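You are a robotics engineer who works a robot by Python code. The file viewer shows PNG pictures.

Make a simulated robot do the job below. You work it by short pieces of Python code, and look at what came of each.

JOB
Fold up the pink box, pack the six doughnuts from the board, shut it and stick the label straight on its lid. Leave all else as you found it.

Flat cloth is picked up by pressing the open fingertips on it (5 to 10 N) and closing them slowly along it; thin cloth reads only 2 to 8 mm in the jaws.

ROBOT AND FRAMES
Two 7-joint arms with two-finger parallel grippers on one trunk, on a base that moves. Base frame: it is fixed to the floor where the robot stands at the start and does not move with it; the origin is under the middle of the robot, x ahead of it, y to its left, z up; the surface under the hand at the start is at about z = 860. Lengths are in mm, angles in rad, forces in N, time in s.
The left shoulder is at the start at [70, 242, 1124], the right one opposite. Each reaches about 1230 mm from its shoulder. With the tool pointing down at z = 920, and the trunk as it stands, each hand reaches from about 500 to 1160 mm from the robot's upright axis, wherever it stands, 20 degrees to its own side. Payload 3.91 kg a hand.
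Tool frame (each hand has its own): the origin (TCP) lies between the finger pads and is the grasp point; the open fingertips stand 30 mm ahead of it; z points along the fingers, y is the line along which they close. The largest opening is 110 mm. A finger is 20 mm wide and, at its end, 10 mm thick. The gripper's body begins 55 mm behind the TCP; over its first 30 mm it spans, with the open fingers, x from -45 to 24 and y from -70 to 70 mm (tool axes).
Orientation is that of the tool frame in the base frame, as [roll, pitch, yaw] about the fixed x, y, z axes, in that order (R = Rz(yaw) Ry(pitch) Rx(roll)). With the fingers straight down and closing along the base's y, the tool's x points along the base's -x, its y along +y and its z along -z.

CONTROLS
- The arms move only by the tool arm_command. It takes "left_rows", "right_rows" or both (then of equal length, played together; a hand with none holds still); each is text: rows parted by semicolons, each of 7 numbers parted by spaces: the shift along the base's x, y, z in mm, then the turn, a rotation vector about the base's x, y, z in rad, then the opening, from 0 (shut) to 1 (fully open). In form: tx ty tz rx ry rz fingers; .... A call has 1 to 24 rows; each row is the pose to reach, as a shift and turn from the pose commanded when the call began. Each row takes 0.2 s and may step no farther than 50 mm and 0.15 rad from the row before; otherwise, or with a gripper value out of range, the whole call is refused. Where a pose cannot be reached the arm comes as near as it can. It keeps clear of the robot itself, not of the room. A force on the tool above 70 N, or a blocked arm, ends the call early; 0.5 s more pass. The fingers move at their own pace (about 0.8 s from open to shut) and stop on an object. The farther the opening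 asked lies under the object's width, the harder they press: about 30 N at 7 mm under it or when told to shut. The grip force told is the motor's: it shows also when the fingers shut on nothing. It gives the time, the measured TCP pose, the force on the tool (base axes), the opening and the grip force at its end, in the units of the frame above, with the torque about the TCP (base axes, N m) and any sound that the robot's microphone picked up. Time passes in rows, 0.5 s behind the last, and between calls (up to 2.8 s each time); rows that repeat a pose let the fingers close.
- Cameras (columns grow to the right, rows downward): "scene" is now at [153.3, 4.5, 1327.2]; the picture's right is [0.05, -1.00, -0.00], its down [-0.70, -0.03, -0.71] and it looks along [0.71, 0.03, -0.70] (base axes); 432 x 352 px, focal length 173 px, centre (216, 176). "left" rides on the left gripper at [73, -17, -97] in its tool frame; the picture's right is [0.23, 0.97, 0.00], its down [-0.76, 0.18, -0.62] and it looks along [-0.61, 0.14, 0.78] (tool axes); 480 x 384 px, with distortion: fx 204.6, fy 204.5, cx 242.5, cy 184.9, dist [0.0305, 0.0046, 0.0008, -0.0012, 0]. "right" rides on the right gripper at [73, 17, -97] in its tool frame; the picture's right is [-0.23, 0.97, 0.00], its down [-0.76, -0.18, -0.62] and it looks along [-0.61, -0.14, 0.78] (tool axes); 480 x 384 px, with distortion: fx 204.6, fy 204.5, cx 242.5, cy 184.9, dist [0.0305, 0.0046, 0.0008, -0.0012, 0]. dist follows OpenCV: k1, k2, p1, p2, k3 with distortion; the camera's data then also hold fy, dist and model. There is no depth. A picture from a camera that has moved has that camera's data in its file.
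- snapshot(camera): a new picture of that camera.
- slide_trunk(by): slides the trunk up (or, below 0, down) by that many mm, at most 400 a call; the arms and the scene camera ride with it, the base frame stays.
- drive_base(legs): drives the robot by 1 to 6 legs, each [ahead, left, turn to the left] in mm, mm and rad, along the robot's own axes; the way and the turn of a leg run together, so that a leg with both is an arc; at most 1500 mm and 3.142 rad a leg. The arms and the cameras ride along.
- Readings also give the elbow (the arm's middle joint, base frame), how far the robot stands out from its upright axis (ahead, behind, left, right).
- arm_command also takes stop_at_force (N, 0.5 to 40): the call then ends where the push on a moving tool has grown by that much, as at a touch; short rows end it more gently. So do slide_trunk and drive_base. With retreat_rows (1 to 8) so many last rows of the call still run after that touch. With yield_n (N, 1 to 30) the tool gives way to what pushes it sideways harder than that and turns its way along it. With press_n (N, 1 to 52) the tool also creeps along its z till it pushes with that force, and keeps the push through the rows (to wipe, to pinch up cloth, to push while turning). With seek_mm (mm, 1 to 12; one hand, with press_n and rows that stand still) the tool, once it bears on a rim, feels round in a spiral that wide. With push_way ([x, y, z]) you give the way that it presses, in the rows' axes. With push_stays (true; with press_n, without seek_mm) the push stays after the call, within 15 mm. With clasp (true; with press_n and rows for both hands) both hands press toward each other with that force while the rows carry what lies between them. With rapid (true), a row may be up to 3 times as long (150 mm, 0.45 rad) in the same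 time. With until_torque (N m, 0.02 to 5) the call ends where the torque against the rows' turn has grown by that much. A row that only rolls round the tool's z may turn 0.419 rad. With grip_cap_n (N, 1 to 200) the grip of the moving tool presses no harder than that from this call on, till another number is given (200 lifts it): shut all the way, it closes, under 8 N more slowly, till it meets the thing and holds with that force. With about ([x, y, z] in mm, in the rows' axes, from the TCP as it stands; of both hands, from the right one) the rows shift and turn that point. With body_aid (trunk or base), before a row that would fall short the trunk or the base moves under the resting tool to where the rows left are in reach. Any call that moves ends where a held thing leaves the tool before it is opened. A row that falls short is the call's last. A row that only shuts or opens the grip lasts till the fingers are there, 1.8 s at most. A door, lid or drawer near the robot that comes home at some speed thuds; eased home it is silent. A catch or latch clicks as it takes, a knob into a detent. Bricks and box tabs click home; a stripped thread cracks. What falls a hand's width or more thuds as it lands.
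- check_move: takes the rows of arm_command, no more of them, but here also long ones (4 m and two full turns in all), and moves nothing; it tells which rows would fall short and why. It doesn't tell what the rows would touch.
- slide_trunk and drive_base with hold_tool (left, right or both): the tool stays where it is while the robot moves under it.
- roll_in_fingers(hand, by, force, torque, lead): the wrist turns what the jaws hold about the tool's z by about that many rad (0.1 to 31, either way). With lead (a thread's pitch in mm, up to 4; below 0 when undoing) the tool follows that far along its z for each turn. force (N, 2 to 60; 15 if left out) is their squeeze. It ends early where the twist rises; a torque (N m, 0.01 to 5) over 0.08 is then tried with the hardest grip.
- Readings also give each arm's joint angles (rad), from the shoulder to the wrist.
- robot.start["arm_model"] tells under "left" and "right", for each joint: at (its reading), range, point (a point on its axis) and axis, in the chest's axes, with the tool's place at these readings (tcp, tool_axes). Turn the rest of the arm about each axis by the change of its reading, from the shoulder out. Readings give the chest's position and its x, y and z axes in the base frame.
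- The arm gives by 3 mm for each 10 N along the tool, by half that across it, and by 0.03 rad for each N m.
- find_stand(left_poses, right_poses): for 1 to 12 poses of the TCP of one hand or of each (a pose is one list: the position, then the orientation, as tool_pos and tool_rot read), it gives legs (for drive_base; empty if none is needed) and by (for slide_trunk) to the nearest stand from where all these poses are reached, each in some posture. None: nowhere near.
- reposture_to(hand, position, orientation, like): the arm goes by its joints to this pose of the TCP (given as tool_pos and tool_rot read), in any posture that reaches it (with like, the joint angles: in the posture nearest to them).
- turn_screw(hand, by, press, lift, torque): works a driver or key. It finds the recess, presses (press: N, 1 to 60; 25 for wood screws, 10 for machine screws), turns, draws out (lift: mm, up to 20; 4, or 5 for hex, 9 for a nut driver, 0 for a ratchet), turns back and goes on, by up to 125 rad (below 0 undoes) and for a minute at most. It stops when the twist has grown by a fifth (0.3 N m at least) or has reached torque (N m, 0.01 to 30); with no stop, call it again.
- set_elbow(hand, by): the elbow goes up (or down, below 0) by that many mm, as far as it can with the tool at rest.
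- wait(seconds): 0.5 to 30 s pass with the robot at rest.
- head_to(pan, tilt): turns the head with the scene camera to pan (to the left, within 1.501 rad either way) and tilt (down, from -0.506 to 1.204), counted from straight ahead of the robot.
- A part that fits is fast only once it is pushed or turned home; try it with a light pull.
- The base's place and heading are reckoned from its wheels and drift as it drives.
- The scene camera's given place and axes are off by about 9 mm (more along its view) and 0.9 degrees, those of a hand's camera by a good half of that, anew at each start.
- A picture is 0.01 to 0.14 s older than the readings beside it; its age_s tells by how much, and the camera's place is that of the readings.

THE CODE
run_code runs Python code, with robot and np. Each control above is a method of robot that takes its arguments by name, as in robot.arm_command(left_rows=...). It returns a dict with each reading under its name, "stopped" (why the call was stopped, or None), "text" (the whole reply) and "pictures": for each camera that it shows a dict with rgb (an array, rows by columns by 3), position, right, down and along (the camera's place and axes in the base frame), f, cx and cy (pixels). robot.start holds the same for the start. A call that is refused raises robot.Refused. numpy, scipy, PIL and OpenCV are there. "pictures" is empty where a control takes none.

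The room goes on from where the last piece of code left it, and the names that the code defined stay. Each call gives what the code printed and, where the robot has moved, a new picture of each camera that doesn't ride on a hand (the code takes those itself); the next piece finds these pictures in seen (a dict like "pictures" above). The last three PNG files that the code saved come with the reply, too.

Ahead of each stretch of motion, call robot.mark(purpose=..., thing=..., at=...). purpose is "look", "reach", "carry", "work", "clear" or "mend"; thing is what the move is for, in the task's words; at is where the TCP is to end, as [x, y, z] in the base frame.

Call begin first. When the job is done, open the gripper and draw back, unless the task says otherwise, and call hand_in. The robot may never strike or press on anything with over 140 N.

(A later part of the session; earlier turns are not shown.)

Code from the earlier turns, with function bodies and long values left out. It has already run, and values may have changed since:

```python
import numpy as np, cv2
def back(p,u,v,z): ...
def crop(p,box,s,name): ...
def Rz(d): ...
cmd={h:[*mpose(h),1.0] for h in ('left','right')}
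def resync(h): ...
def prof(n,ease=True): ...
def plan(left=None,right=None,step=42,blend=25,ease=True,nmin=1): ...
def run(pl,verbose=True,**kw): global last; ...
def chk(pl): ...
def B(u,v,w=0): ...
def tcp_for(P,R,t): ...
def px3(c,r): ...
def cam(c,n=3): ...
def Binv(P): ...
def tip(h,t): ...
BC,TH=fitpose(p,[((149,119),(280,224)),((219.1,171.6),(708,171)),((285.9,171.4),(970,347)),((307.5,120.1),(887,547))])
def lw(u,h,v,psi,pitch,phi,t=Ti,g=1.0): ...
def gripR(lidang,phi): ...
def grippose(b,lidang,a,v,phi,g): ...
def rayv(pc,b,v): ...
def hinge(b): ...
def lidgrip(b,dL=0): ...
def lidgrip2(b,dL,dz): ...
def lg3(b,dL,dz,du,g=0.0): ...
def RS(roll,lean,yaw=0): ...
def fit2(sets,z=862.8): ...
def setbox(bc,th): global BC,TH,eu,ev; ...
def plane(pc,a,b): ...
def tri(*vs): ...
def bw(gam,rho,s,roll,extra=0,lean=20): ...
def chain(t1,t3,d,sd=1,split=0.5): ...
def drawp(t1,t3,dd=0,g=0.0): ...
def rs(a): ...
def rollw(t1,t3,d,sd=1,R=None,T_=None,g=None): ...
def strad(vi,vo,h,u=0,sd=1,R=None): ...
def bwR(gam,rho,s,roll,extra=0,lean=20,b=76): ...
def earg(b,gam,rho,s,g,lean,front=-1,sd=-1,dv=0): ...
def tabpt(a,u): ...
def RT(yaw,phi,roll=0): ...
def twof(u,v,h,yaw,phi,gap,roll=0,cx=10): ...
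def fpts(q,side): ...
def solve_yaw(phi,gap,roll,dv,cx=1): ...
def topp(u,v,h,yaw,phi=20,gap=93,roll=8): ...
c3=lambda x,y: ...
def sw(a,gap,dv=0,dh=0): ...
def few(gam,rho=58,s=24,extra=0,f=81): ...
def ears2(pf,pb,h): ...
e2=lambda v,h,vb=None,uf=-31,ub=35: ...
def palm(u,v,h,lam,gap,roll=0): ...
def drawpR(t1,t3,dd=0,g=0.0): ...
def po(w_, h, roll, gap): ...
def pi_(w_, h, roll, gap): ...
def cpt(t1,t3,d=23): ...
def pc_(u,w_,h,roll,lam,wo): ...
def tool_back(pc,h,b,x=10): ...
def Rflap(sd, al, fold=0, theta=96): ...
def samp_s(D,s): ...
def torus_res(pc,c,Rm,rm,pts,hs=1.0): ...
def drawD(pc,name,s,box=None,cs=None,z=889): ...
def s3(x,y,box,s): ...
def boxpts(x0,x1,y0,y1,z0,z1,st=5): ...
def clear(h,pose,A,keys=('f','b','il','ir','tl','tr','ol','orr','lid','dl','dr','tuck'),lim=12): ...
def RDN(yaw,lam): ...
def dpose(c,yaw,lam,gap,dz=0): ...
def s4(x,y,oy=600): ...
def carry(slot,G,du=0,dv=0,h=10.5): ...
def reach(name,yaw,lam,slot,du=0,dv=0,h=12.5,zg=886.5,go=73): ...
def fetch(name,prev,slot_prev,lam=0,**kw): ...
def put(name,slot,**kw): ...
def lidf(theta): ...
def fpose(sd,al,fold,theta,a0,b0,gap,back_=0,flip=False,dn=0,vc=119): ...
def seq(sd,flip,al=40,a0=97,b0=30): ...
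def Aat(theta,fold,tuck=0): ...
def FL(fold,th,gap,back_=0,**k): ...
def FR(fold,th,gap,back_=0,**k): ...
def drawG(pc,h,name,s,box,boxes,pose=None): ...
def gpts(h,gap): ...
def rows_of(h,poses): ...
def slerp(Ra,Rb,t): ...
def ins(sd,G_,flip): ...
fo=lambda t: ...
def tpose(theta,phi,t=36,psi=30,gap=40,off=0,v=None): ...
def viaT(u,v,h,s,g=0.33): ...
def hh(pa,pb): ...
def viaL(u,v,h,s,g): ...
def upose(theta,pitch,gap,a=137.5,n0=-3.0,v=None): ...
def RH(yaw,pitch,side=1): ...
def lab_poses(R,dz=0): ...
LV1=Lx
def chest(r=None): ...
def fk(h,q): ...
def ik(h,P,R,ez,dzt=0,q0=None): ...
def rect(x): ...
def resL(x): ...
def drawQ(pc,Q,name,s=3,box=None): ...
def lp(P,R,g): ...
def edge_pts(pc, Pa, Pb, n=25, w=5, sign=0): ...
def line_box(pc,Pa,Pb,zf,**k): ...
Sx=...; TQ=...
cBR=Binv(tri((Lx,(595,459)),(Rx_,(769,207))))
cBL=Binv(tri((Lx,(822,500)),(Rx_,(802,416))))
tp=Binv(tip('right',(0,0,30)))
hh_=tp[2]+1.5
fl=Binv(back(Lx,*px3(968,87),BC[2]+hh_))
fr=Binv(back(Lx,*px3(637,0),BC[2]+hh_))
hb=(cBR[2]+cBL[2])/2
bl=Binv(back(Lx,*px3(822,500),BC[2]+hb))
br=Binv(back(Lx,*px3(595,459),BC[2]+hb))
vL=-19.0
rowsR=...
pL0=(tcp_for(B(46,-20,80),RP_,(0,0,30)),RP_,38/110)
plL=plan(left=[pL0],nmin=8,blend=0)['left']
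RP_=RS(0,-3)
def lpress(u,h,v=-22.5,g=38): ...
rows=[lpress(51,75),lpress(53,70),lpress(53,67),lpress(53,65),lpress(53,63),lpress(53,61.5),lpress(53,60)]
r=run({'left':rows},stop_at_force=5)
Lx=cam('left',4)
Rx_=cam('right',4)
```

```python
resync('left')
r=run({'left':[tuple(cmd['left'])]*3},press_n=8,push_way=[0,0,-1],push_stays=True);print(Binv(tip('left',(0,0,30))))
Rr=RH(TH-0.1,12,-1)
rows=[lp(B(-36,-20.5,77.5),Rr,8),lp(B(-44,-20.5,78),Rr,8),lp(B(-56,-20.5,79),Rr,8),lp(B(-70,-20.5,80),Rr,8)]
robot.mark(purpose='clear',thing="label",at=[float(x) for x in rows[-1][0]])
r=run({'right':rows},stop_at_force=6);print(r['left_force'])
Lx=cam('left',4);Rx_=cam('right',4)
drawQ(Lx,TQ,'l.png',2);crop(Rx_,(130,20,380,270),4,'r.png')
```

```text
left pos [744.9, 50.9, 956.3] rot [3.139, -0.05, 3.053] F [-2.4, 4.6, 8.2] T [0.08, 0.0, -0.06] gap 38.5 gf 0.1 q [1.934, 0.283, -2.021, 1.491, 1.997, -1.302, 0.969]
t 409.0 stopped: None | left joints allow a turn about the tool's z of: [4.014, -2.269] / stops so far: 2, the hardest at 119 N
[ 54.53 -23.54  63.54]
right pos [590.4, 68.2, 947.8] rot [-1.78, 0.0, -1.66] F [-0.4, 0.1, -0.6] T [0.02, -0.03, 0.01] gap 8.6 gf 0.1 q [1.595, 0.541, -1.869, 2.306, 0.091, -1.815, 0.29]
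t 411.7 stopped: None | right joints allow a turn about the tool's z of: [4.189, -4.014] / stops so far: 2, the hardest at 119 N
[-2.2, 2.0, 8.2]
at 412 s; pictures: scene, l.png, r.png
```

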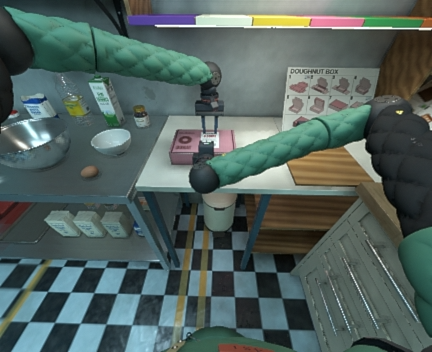

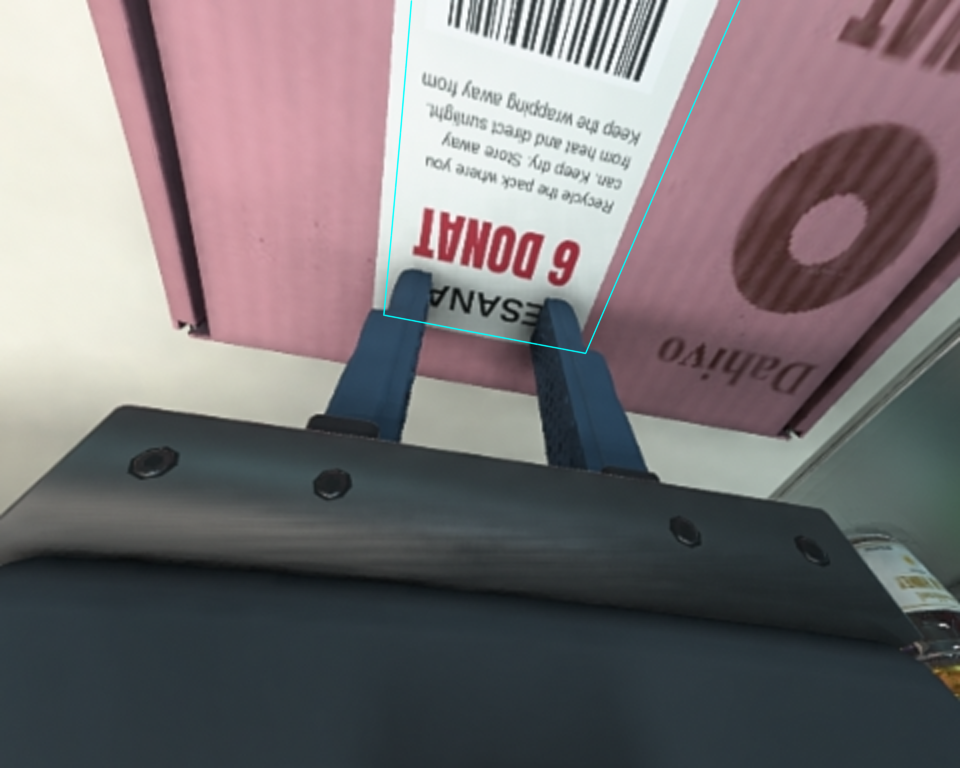

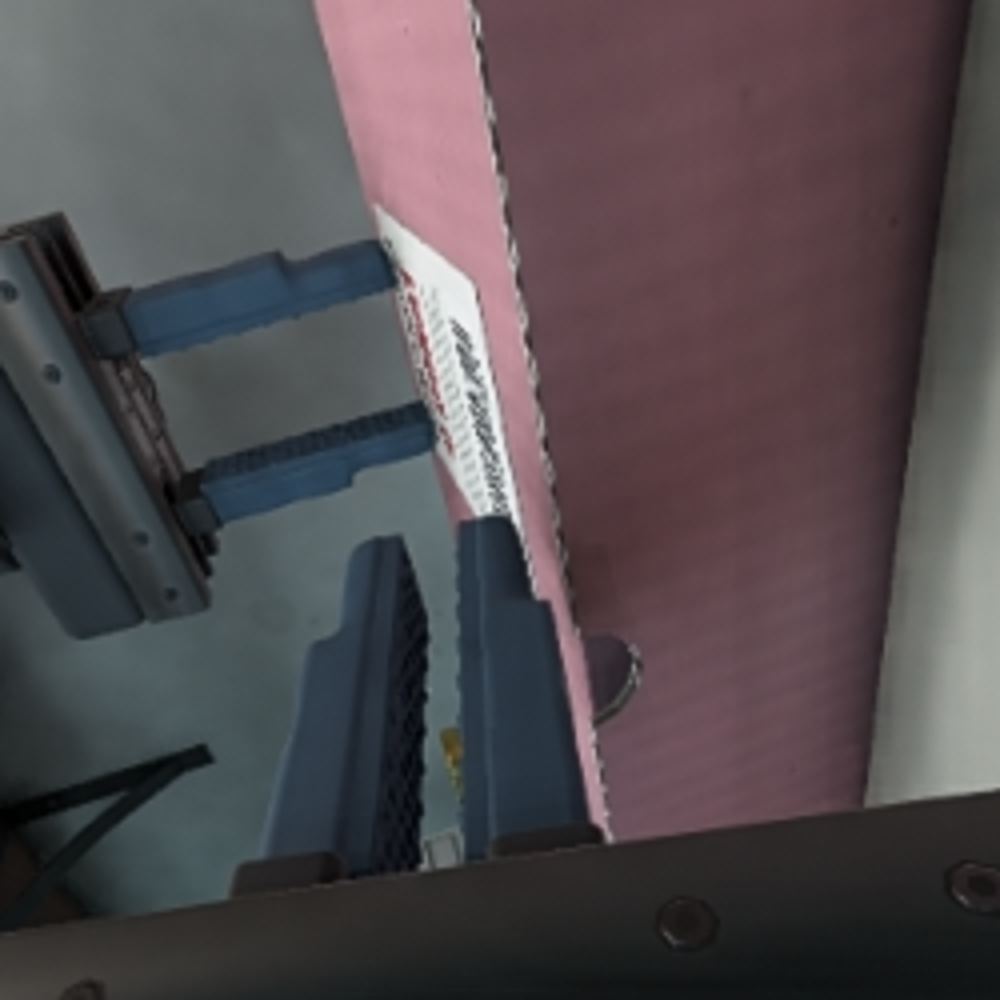

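```python
Ra=RH(TH,25,-1)
rowsA=[lp(B(-88,-22,81),RH(TH,15,-1),8),lp(B(-103,-25,70),RH(TH,20,-1),3),lp(B(-100,-28,54),Ra,0),lp(B(-92.5,-28,48),Ra,0)]
for ps in rowsA: print(clear('right',ps,Aat(-0.5,90,90),keys=('f','lid'),lim=25))
pS,RS_,gS=cmd['left'];uS=Binv(pS+RS_@[0,0,30])
wipe=[(pS+Rz(TH)@np.array([-96*s,0.5*s,-2.0*s]),RS_,gS) for s in prof(10)[0]]
print(hh(wipe[-1],rowsA[-1]));ck=chk({'right':rowsA})
if 'every row' in ck['text'] and hh(wipe[-1],rowsA[-1])>15:
    robot.mark(purpose='reach',thing="front wall of the pink box (to steady it)",at=[float(x) for x in rowsA[-1][0]])
    r=run({'right':rowsA});print(Binv(tip('right',(0,0,30))),r['left_force'])
    robot.mark(purpose='work',thing="label (wipe it down)",at=[float(x) for x in wipe[-1][0]])
    r=run({'left':wipe+[wipe[-1]]},press_n=4.5,push_way=[0,0,-1]);print(Binv(tip('left',(0,0,30))),r['right_force'],r['left_elbow'])
    Lx=cam('left',4);Rx_=cam('right',4)
    drawQ(Lx,TQ,'l.png',2);crop(Rx_,(100,0,400,270),4,'r.png')
```

```text
f+/f:6.0 f+/lid:15.2 f-/f:20.8 f-/lid:23.8
f+/f:17.1 f-/f:17.2
f+/f:13.0 f+/lid:24.3 f-/f:8.5 f-/lid:18.6
f+/f:5.7 f+/lid:20.8 f-/f:1.2 f-/lid:12.2 body/floor:22.3
37.0
4 rows: every row is in reach
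right pos [568.2, 61.6, 925.6] rot [-2.001, 0.0, -1.659] F [-2.4, 0.7, 1.6] T [0.02, -0.07, -0.05] gap 0.0 gf 9.3 q [1.566, 0.571, -1.799, 2.339, 0.312, -1.773, 0.278]
t 413.0 stopped: None | right joints allow a turn about the tool's z of: [4.189, -4.014] / stops so far: 2, the hardest at 119 N
[-93.66 -28.56  50.29] [1.3, 0.1, 7.0]
left pos [649.3, 58.8, 954.5] rot [3.137, -0.049, 3.054] F [1.2, 1.6, 5.3] T [-0.04, -0.05, 0.03] gap 37.8 gf 0.1 q [1.979, 0.367, -2.004, 1.752, 1.951, -1.267, 1.143]
t 415.5 stopped: None | left joints allow a turn about the tool's z of: [4.189, -2.269] / stops so far: 2, the hardest at 119 N
[-41.36 -24.06  61.74] [-0.1, -0.2, 0.7] [458.5, 497.9, 1295.7]
at 415 s; pictures: scene, l.png, r.png
```

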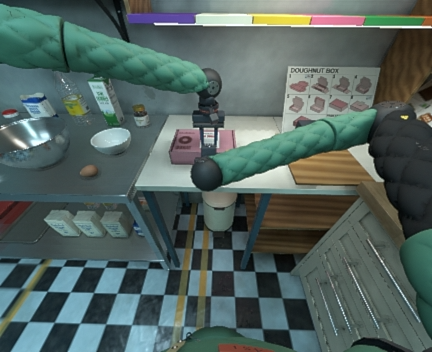

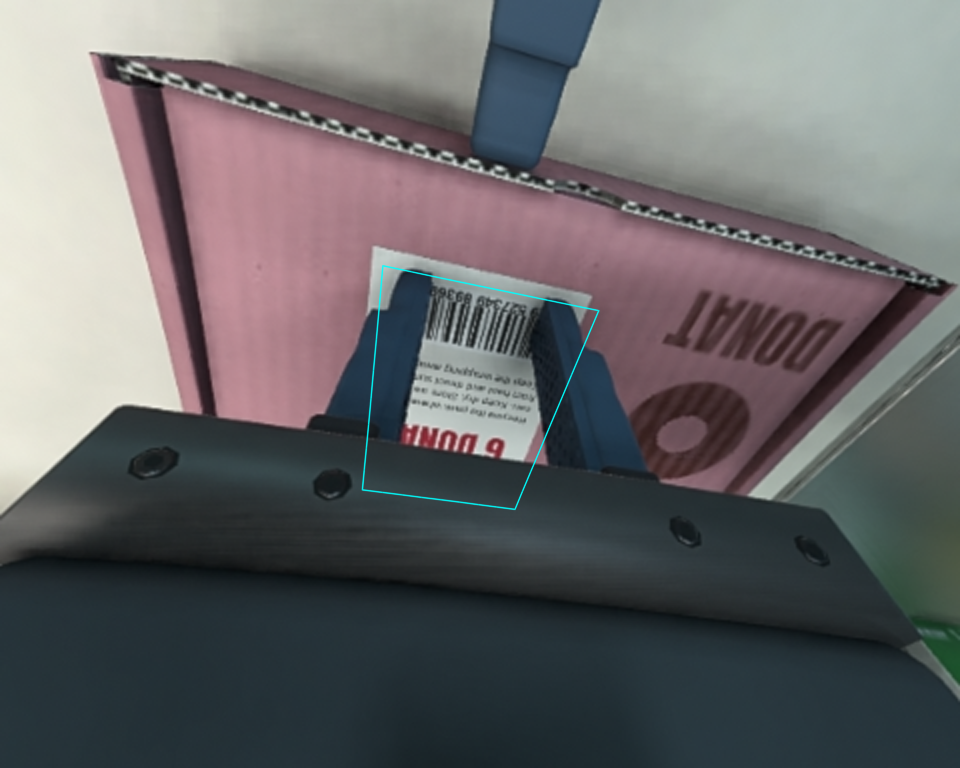

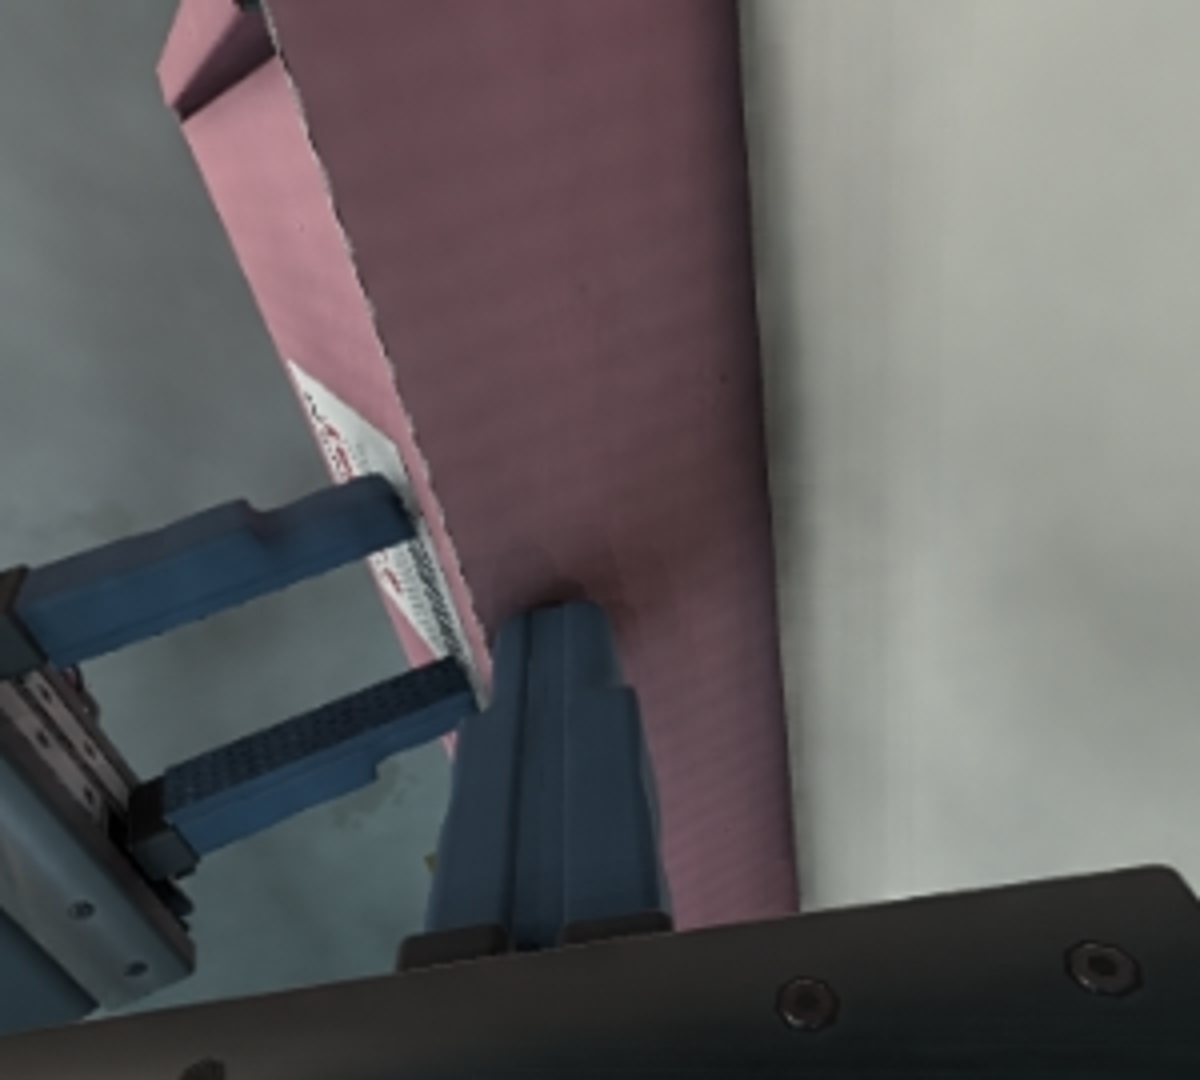

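```python
def p2(x,y): return (x*1.5+.25,y*1.5+.25)
for nm,b,h in(('label FR',(373,247),61.5),('label FL',(592,295),61.5),('wall R end',(92,53),64),('wall L end',(955,285),64),('front wall top',(400,146),63),('front wall top',(750,237),63),('logo hole',(682,432),62.5),('DONAT T corner',(666,336),61.8)):
    print(nm,Binv(back(Lx,*px3(*p2(*b)),BC[2]+h)).round(1))
print('before: logo hole',Binv(back(LV1,*px3(1017,376),BC[2]+62.5)).round(1),'T corner',Binv(back(LV1,*px3(973,224),BC[2]+61.8)).round(1),'wall L end',Binv(back(LV1,*px3(1268,111),BC[2]+64)).round(1))
print('front wall',line_box(Lx,(-90,-110,63),(-90,-45,63),lambda u:63,sign=2,w=5),'label front',line_box(Lx,(-57,-58,61.5),(-57,12,61.5),lambda u:61.5,sign=2,w=4))
```

```text
label FR [-56.3 -60.5  61.5]
label FL [-55.9  14.8  61.5]
wall R end [ -88.9 -126.7   64. ]
wall L end [-85.1 129.   64. ]
front wall top [-86.9 -54.7  63. ]
front wall top [-85.6  55.4  63. ]
logo hole [-3.1 77.2 62.5]
DONAT T corner [-46.3  47.7  61.8]
before: logo hole [ 5.4 78.3 62.5] T corner [-36.5  48.   61.8] wall L end [-83.5 128.6  64. ]
front wall (np.float64(-88.0), np.float64(-0.77), np.float64(0.14), 25) label front (np.float64(-56.2), np.float64(-0.82), np.float64(0.11), 25)
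at 415 s; pictures: none, as the robot has not moved
```

```python
RP_=RS(0,-3);resync('left')
rows=[lpress(-38,70,-23,30),lpress(-10,74,-23,18),lpress(22,74,-23,6),lpress(43,70,-23,1),lpress(47,65,-23.3,1),lpress(47,63.5,-23.3,1)]
robot.mark(purpose='work',thing="label (wipe its middle down)",at=[float(x) for x in lpress(-48,61.5)[0]])
r=run({'left':rows});print(Binv(tip('left',(0,0,30))))
pS,RS_,gS=cmd['left']
wipe=[(pS+Rz(TH)@np.array([-96*s,1.0*s,-2.0*s]),RS_,gS) for s in prof(10)[0]]
r=run({'left':[wipe[0]]+wipe+[wipe[-1]]},press_n=5,push_way=[0,0,-1]);print(Binv(tip('left',(0,0,30))),r['right_force'])
Lx=cam('left',4);Rx_=cam('right',4)
crop(Lx,(0,0,480,300),3,'l.png');crop(Rx_,(100,0,400,270),4,'r.png')
```

```text
left pos [736.7, 54.4, 956.7] rot [-3.139, -0.056, 3.052] F [0.3, 0.2, 2.9] T [-0.03, 0.01, 0.03] gap 0.1 gf 23.4 q [1.925, 0.304, -1.988, 1.511, 1.981, -1.326, 0.984]
t 417.0 stopped: None | left joints allow a turn about the tool's z of: [4.014, -2.269] / stops so far: 2, the hardest at 119 N
[ 45.87 -20.93  63.95]
left pos [642.2, 62.7, 953.8] rot [-3.138, -0.055, 3.052] F [2.1, 1.7, 5.3] T [0.05, -0.08, -0.01] gap 0.1 gf 23.3 q [1.96, 0.389, -1.972, 1.773, 1.93, -1.286, 1.159]
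t 419.7 stopped: None | left joints allow a turn about the tool's z of: [4.189, -2.269] / stops so far: 2, the hardest at 119 N
[-48.96 -21.04  61.05] [-1.0, -1.9, -0.4]
at 420 s; pictures: scene, l.png, r.png
```

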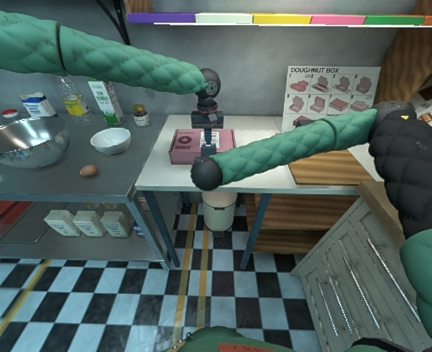

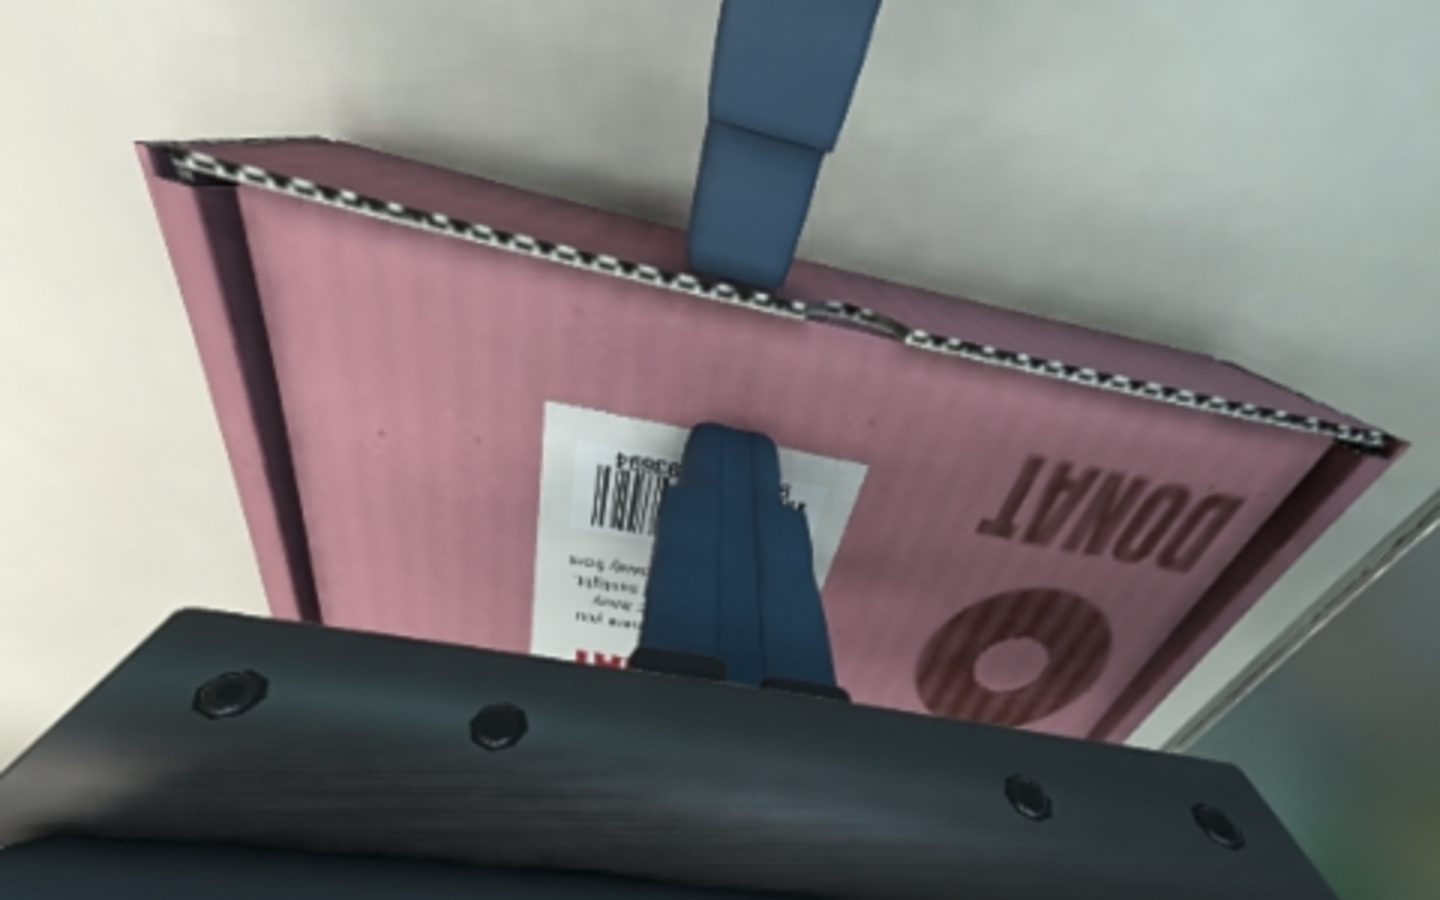

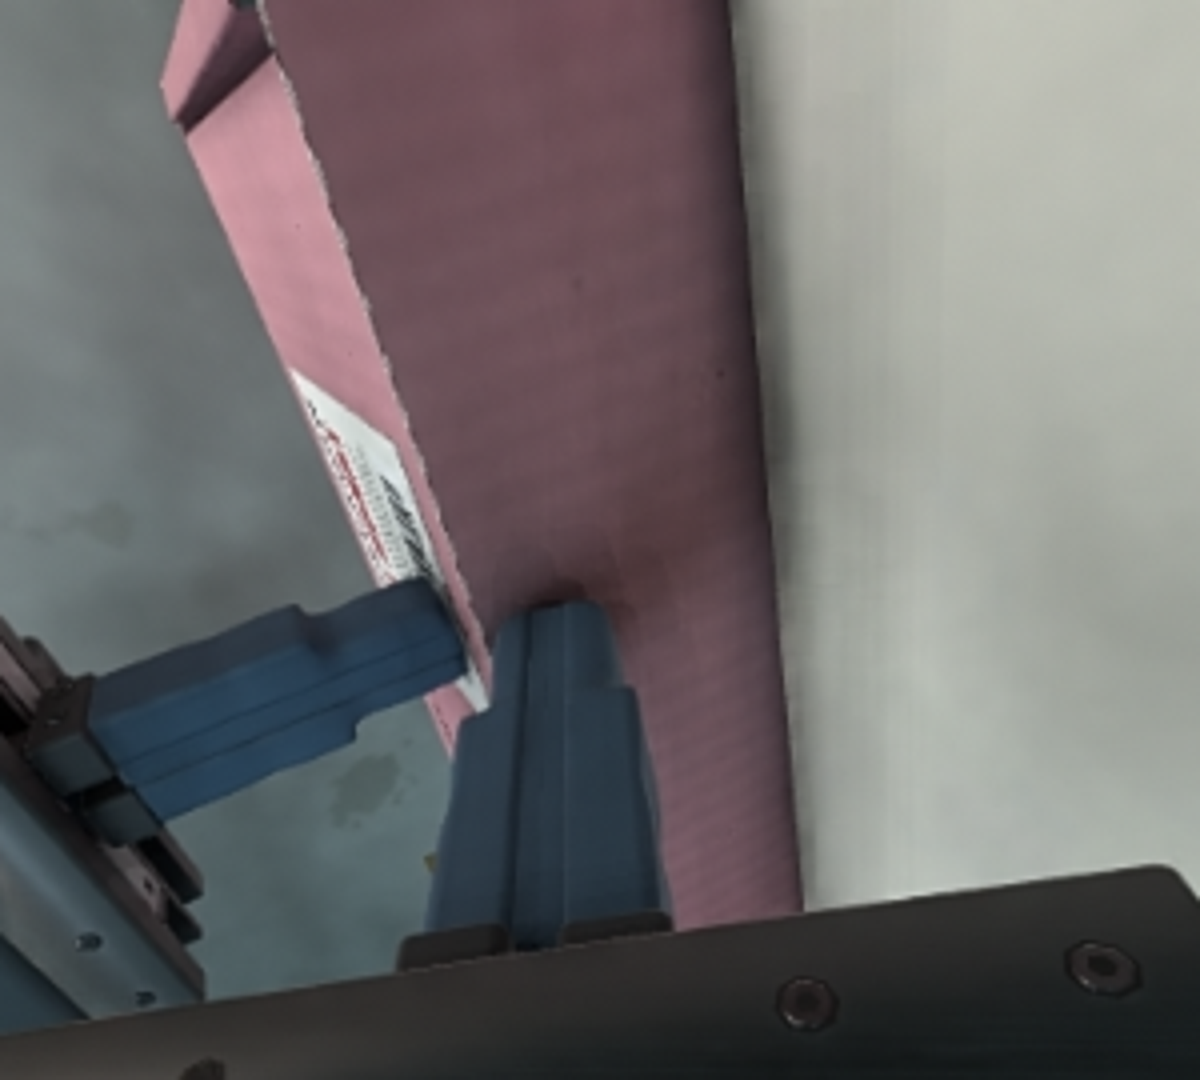

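```python
resync('left');pl_,Rl_,_=cmd['left'];p0,R0_,_=cmd['right']
wL=[(pl_+[0,0,45],Rl_,0.25),(tcp_for(B(-35,55,175),RS(0,-5),(0,0,30)),RS(0,-5),1.0)]
wR=[(p0+Rz(TH)@np.array([-22,-8,10.]),RH(TH,27,-1),0.04),lp(B(-128,-70,100),RH(TH,34,-1),35),lp(B(-128,-190,160),RH(TH,42,-1),110)]
pl=plan(left=wL,right=wR,step=36,blend=15)
for a,b in zip(pl['left'],pl['right']): print(clear('right',b,Aat(-0.5,90,90),keys=('f','lid','tr'),lim=25),hh(a,b))
ck=chk(pl)
if 'every row' in ck['text']:
    robot.mark(purpose='clear',thing="pink box",at=[float(x) for x in pl['right'][-1][0]])
    r=run(pl);print(r['left_elbow'],r['right_elbow'])
    Lx=cam('left',6);Rx_=cam('right',4);Sx=cam('scene',6)
    crop(Lx,(0,0,480,300),3,'l.png');crop(Rx_,(0,0,480,384),3,'r.png');crop(Sx,(0,50,432,230),3,'s.png')
```

```text
f+/f:20.2 f-/f:14.2 f-/lid:24.3 42.0
 44.0
 40.0
 57.0
 95.0
 131.0
 157.0
 170.0
8 rows: every row is in reach
left pos [664.2, 137.4, 1067.0] rot [-3.14, -0.084, 3.052] F [0.6, -0.6, -0.3] T [0.01, 0.0, 0.01] gap 109.8 gf 0.1 q [2.053, 0.504, -1.913, 1.726, 2.039, -1.461, 1.018]
right pos [527.2, -95.0, 1042.8] rot [-2.302, 0.001, -1.658] F [-0.2, 0.5, 0.2] T [-0.02, 0.0, 0.04] gap 109.9 gf 0.1 q [1.73, 0.983, -1.557, 2.491, 0.89, -1.602, 0.007]
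t 421.9 stopped: None | left joints allow a turn about the tool's z of: [4.014, -2.269] / right joints allow a turn about the tool's z of: [3.316, -3.316] / stops so far: 2, the hardest at 119 N
[419.4, 569.7, 1322.2] [306.5, -580.5, 1160.3]
at 422 s; pictures: scene, l.png, r.png, s.png
```

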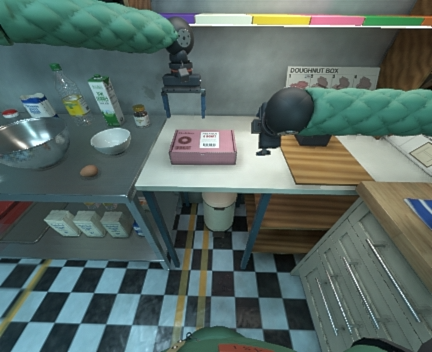

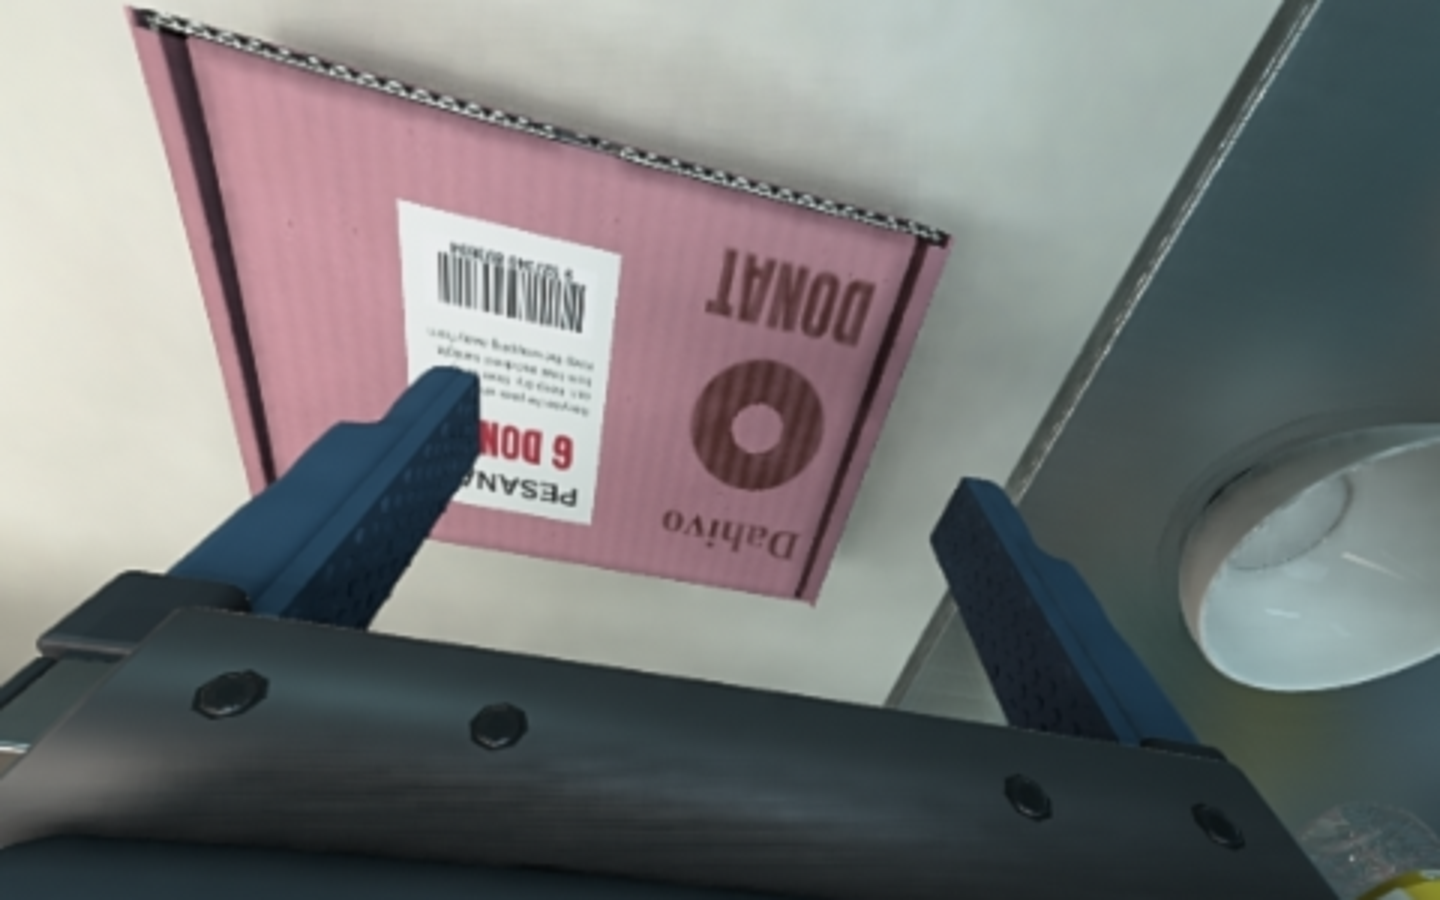

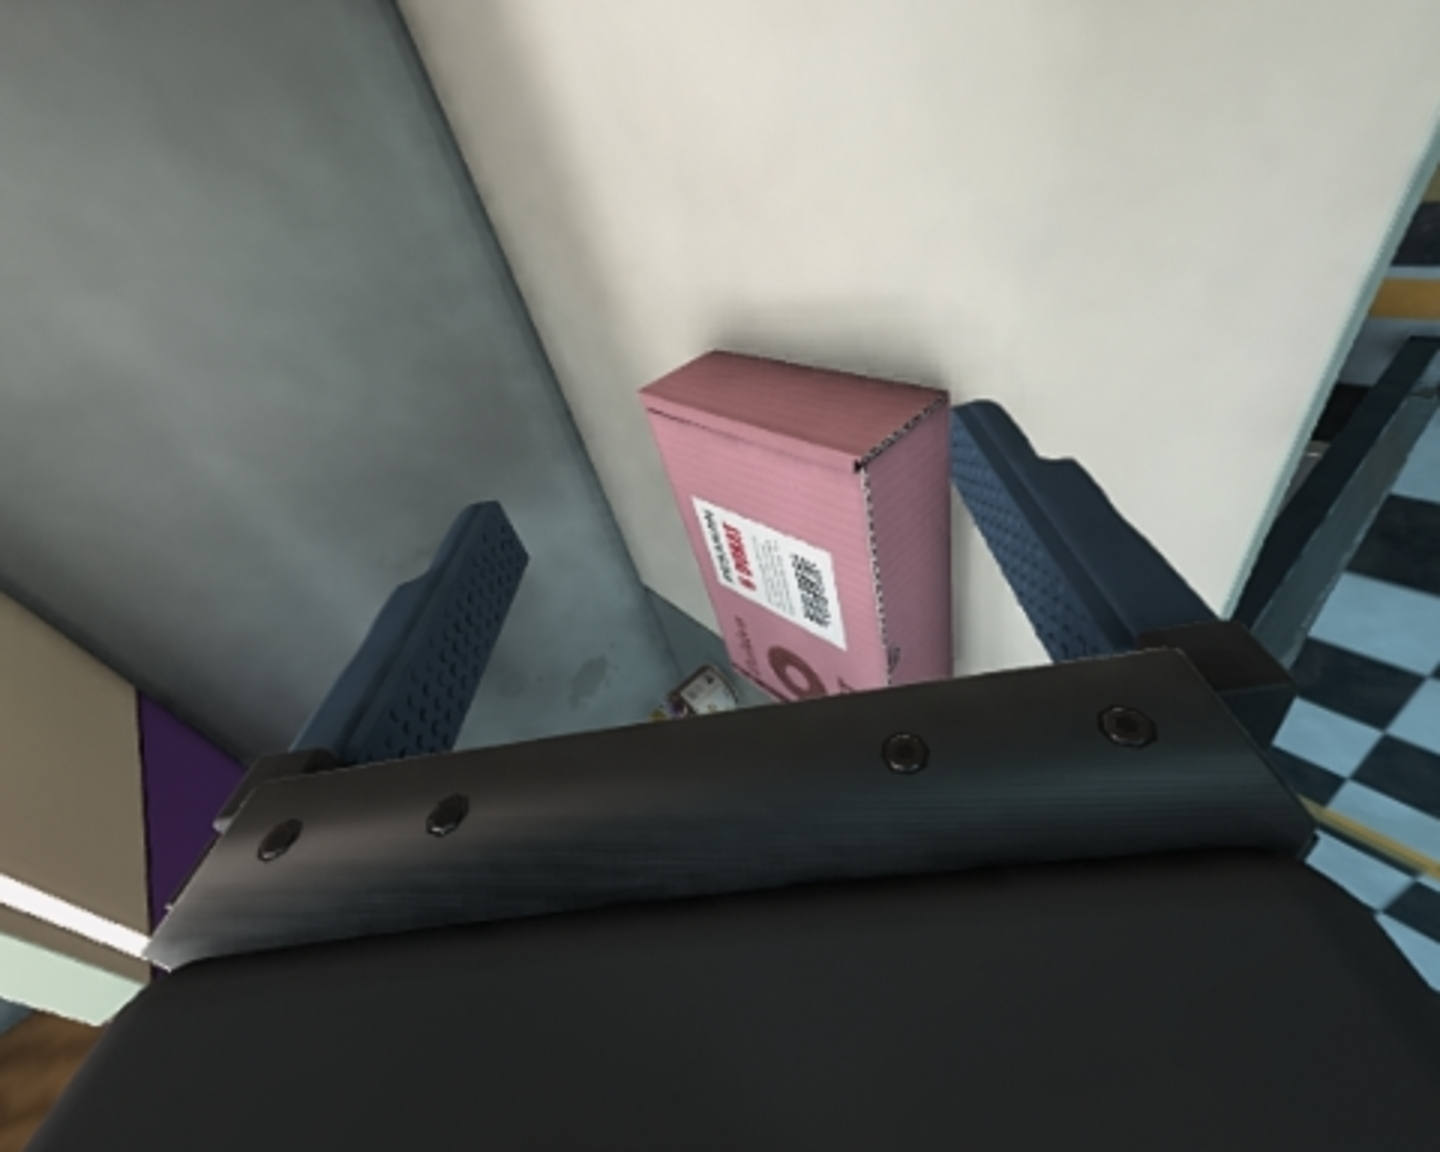

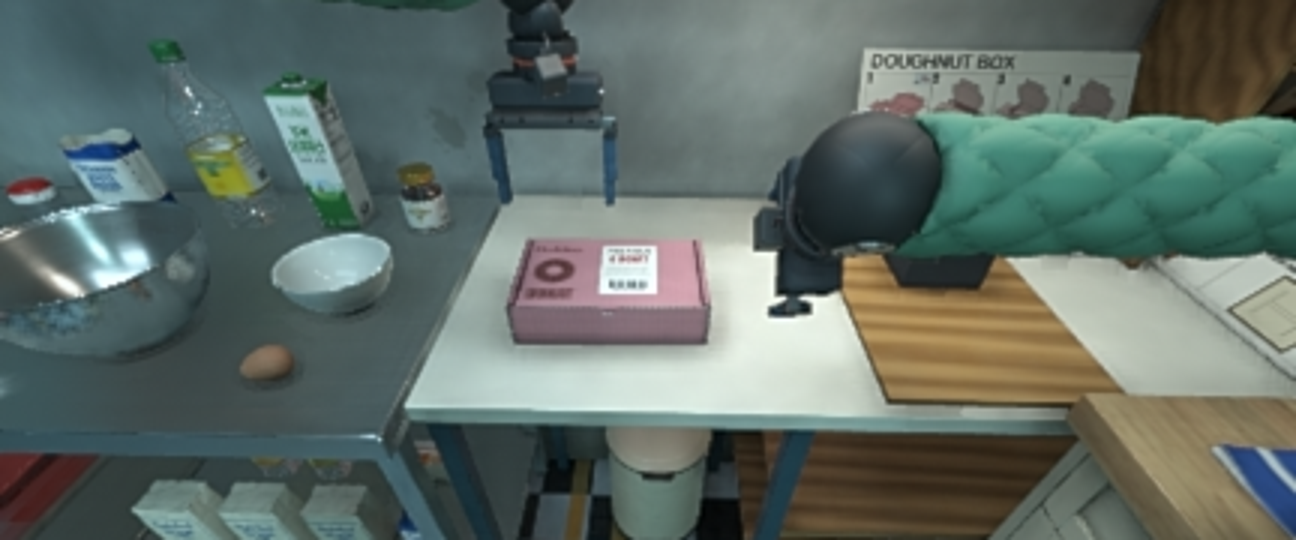

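```python
last=robot.wait(seconds=5);L2=cam('left',6);R2=cam('right',4)
print('change',np.abs(L2['rgb'][10:190,40:320].astype(float)-Lx['rgb'][10:190,40:320]).mean())
print('label left',line_box(L2,(-50,15,62),(50,15,63.5),lambda u:62.5+0.018*u,sign=2,w=4),'label front',line_box(L2,(-56.5,-55,61.5),(-56.5,10,61.5),lambda u:61.5,sign=2,w=4))
print('left wall',line_box(L2,(-75,128,64),(70,128,64),lambda u:64,sign=2,w=4),'hinge',line_box(L2,(81,-50,64),(81,105,64),lambda u:64,sign=2,w=5))
print('label corners',[Binv(tri((L2,a),(R2,b))).round(1) for a,b in(((398,199),(829,549)),((621,256),(846,649)),((590,525),(716,586)))])
crop(L2,(0,0,480,300),2,'l.png');print(last['text'][-300:])
```

```text
change 8.770674603174603
label left (np.float64(15.0), np.float64(0.44), np.float64(0.19), 25) label front (np.float64(-56.1), np.float64(0.45), np.float64(0.21), 25)
left wall (np.float64(129.3), np.float64(0.28), np.float64(0.27), 25) hinge (np.float64(80.7), np.float64(0.49), np.float64(0.29), 23)
label corners [array([-54. , -63.1,  58.6]), array([-54.9,  13.8,  60.2]), array([57.5, 14.3, 67.8])]
own, up): [-552.0, 388.0]
robot x, y, heading: [-91.3, 96.8, 0.001]
stands out: [829.0, 270.0, 562.0, 752.0]
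chest position: [-79.7, 92.1, 1106.6]
chest axes: [[1.0, 0.0031, -0.0092], [-0.0031, 1.0, 0.0015], [0.0092, -0.0014, 1.0]]
head pan, tilt: [-0.098, 0.77]
stops so far: 2, the hardest at 119 N
at 427 s; pictures: scene, l.png
```

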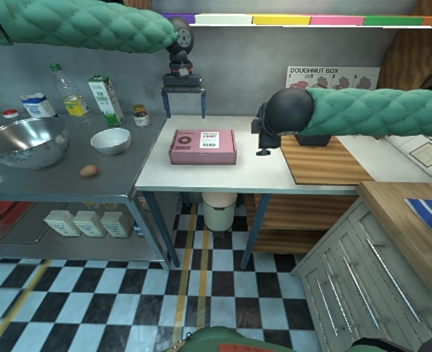

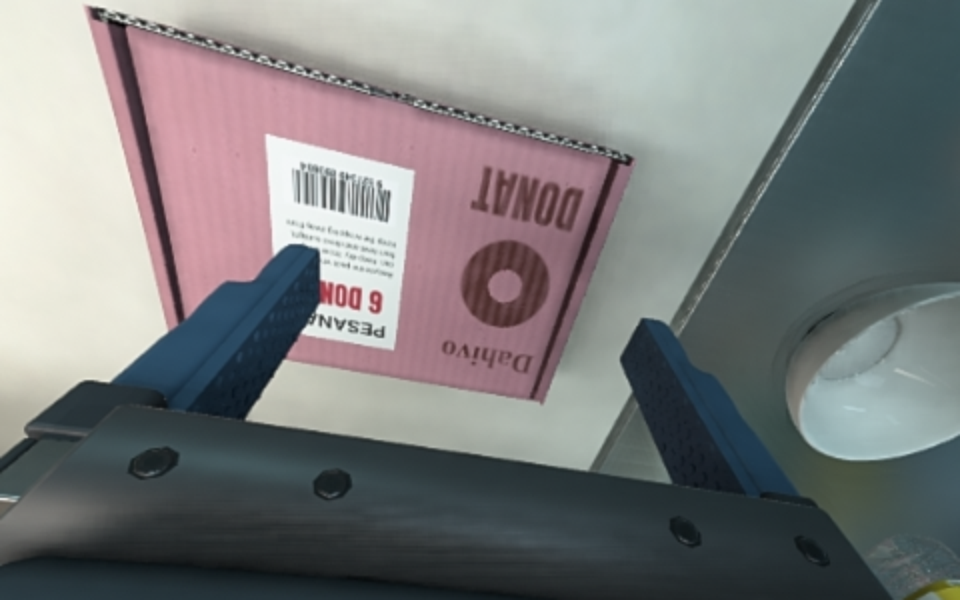

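Request:
hand_in()

```text
Handed in.
```

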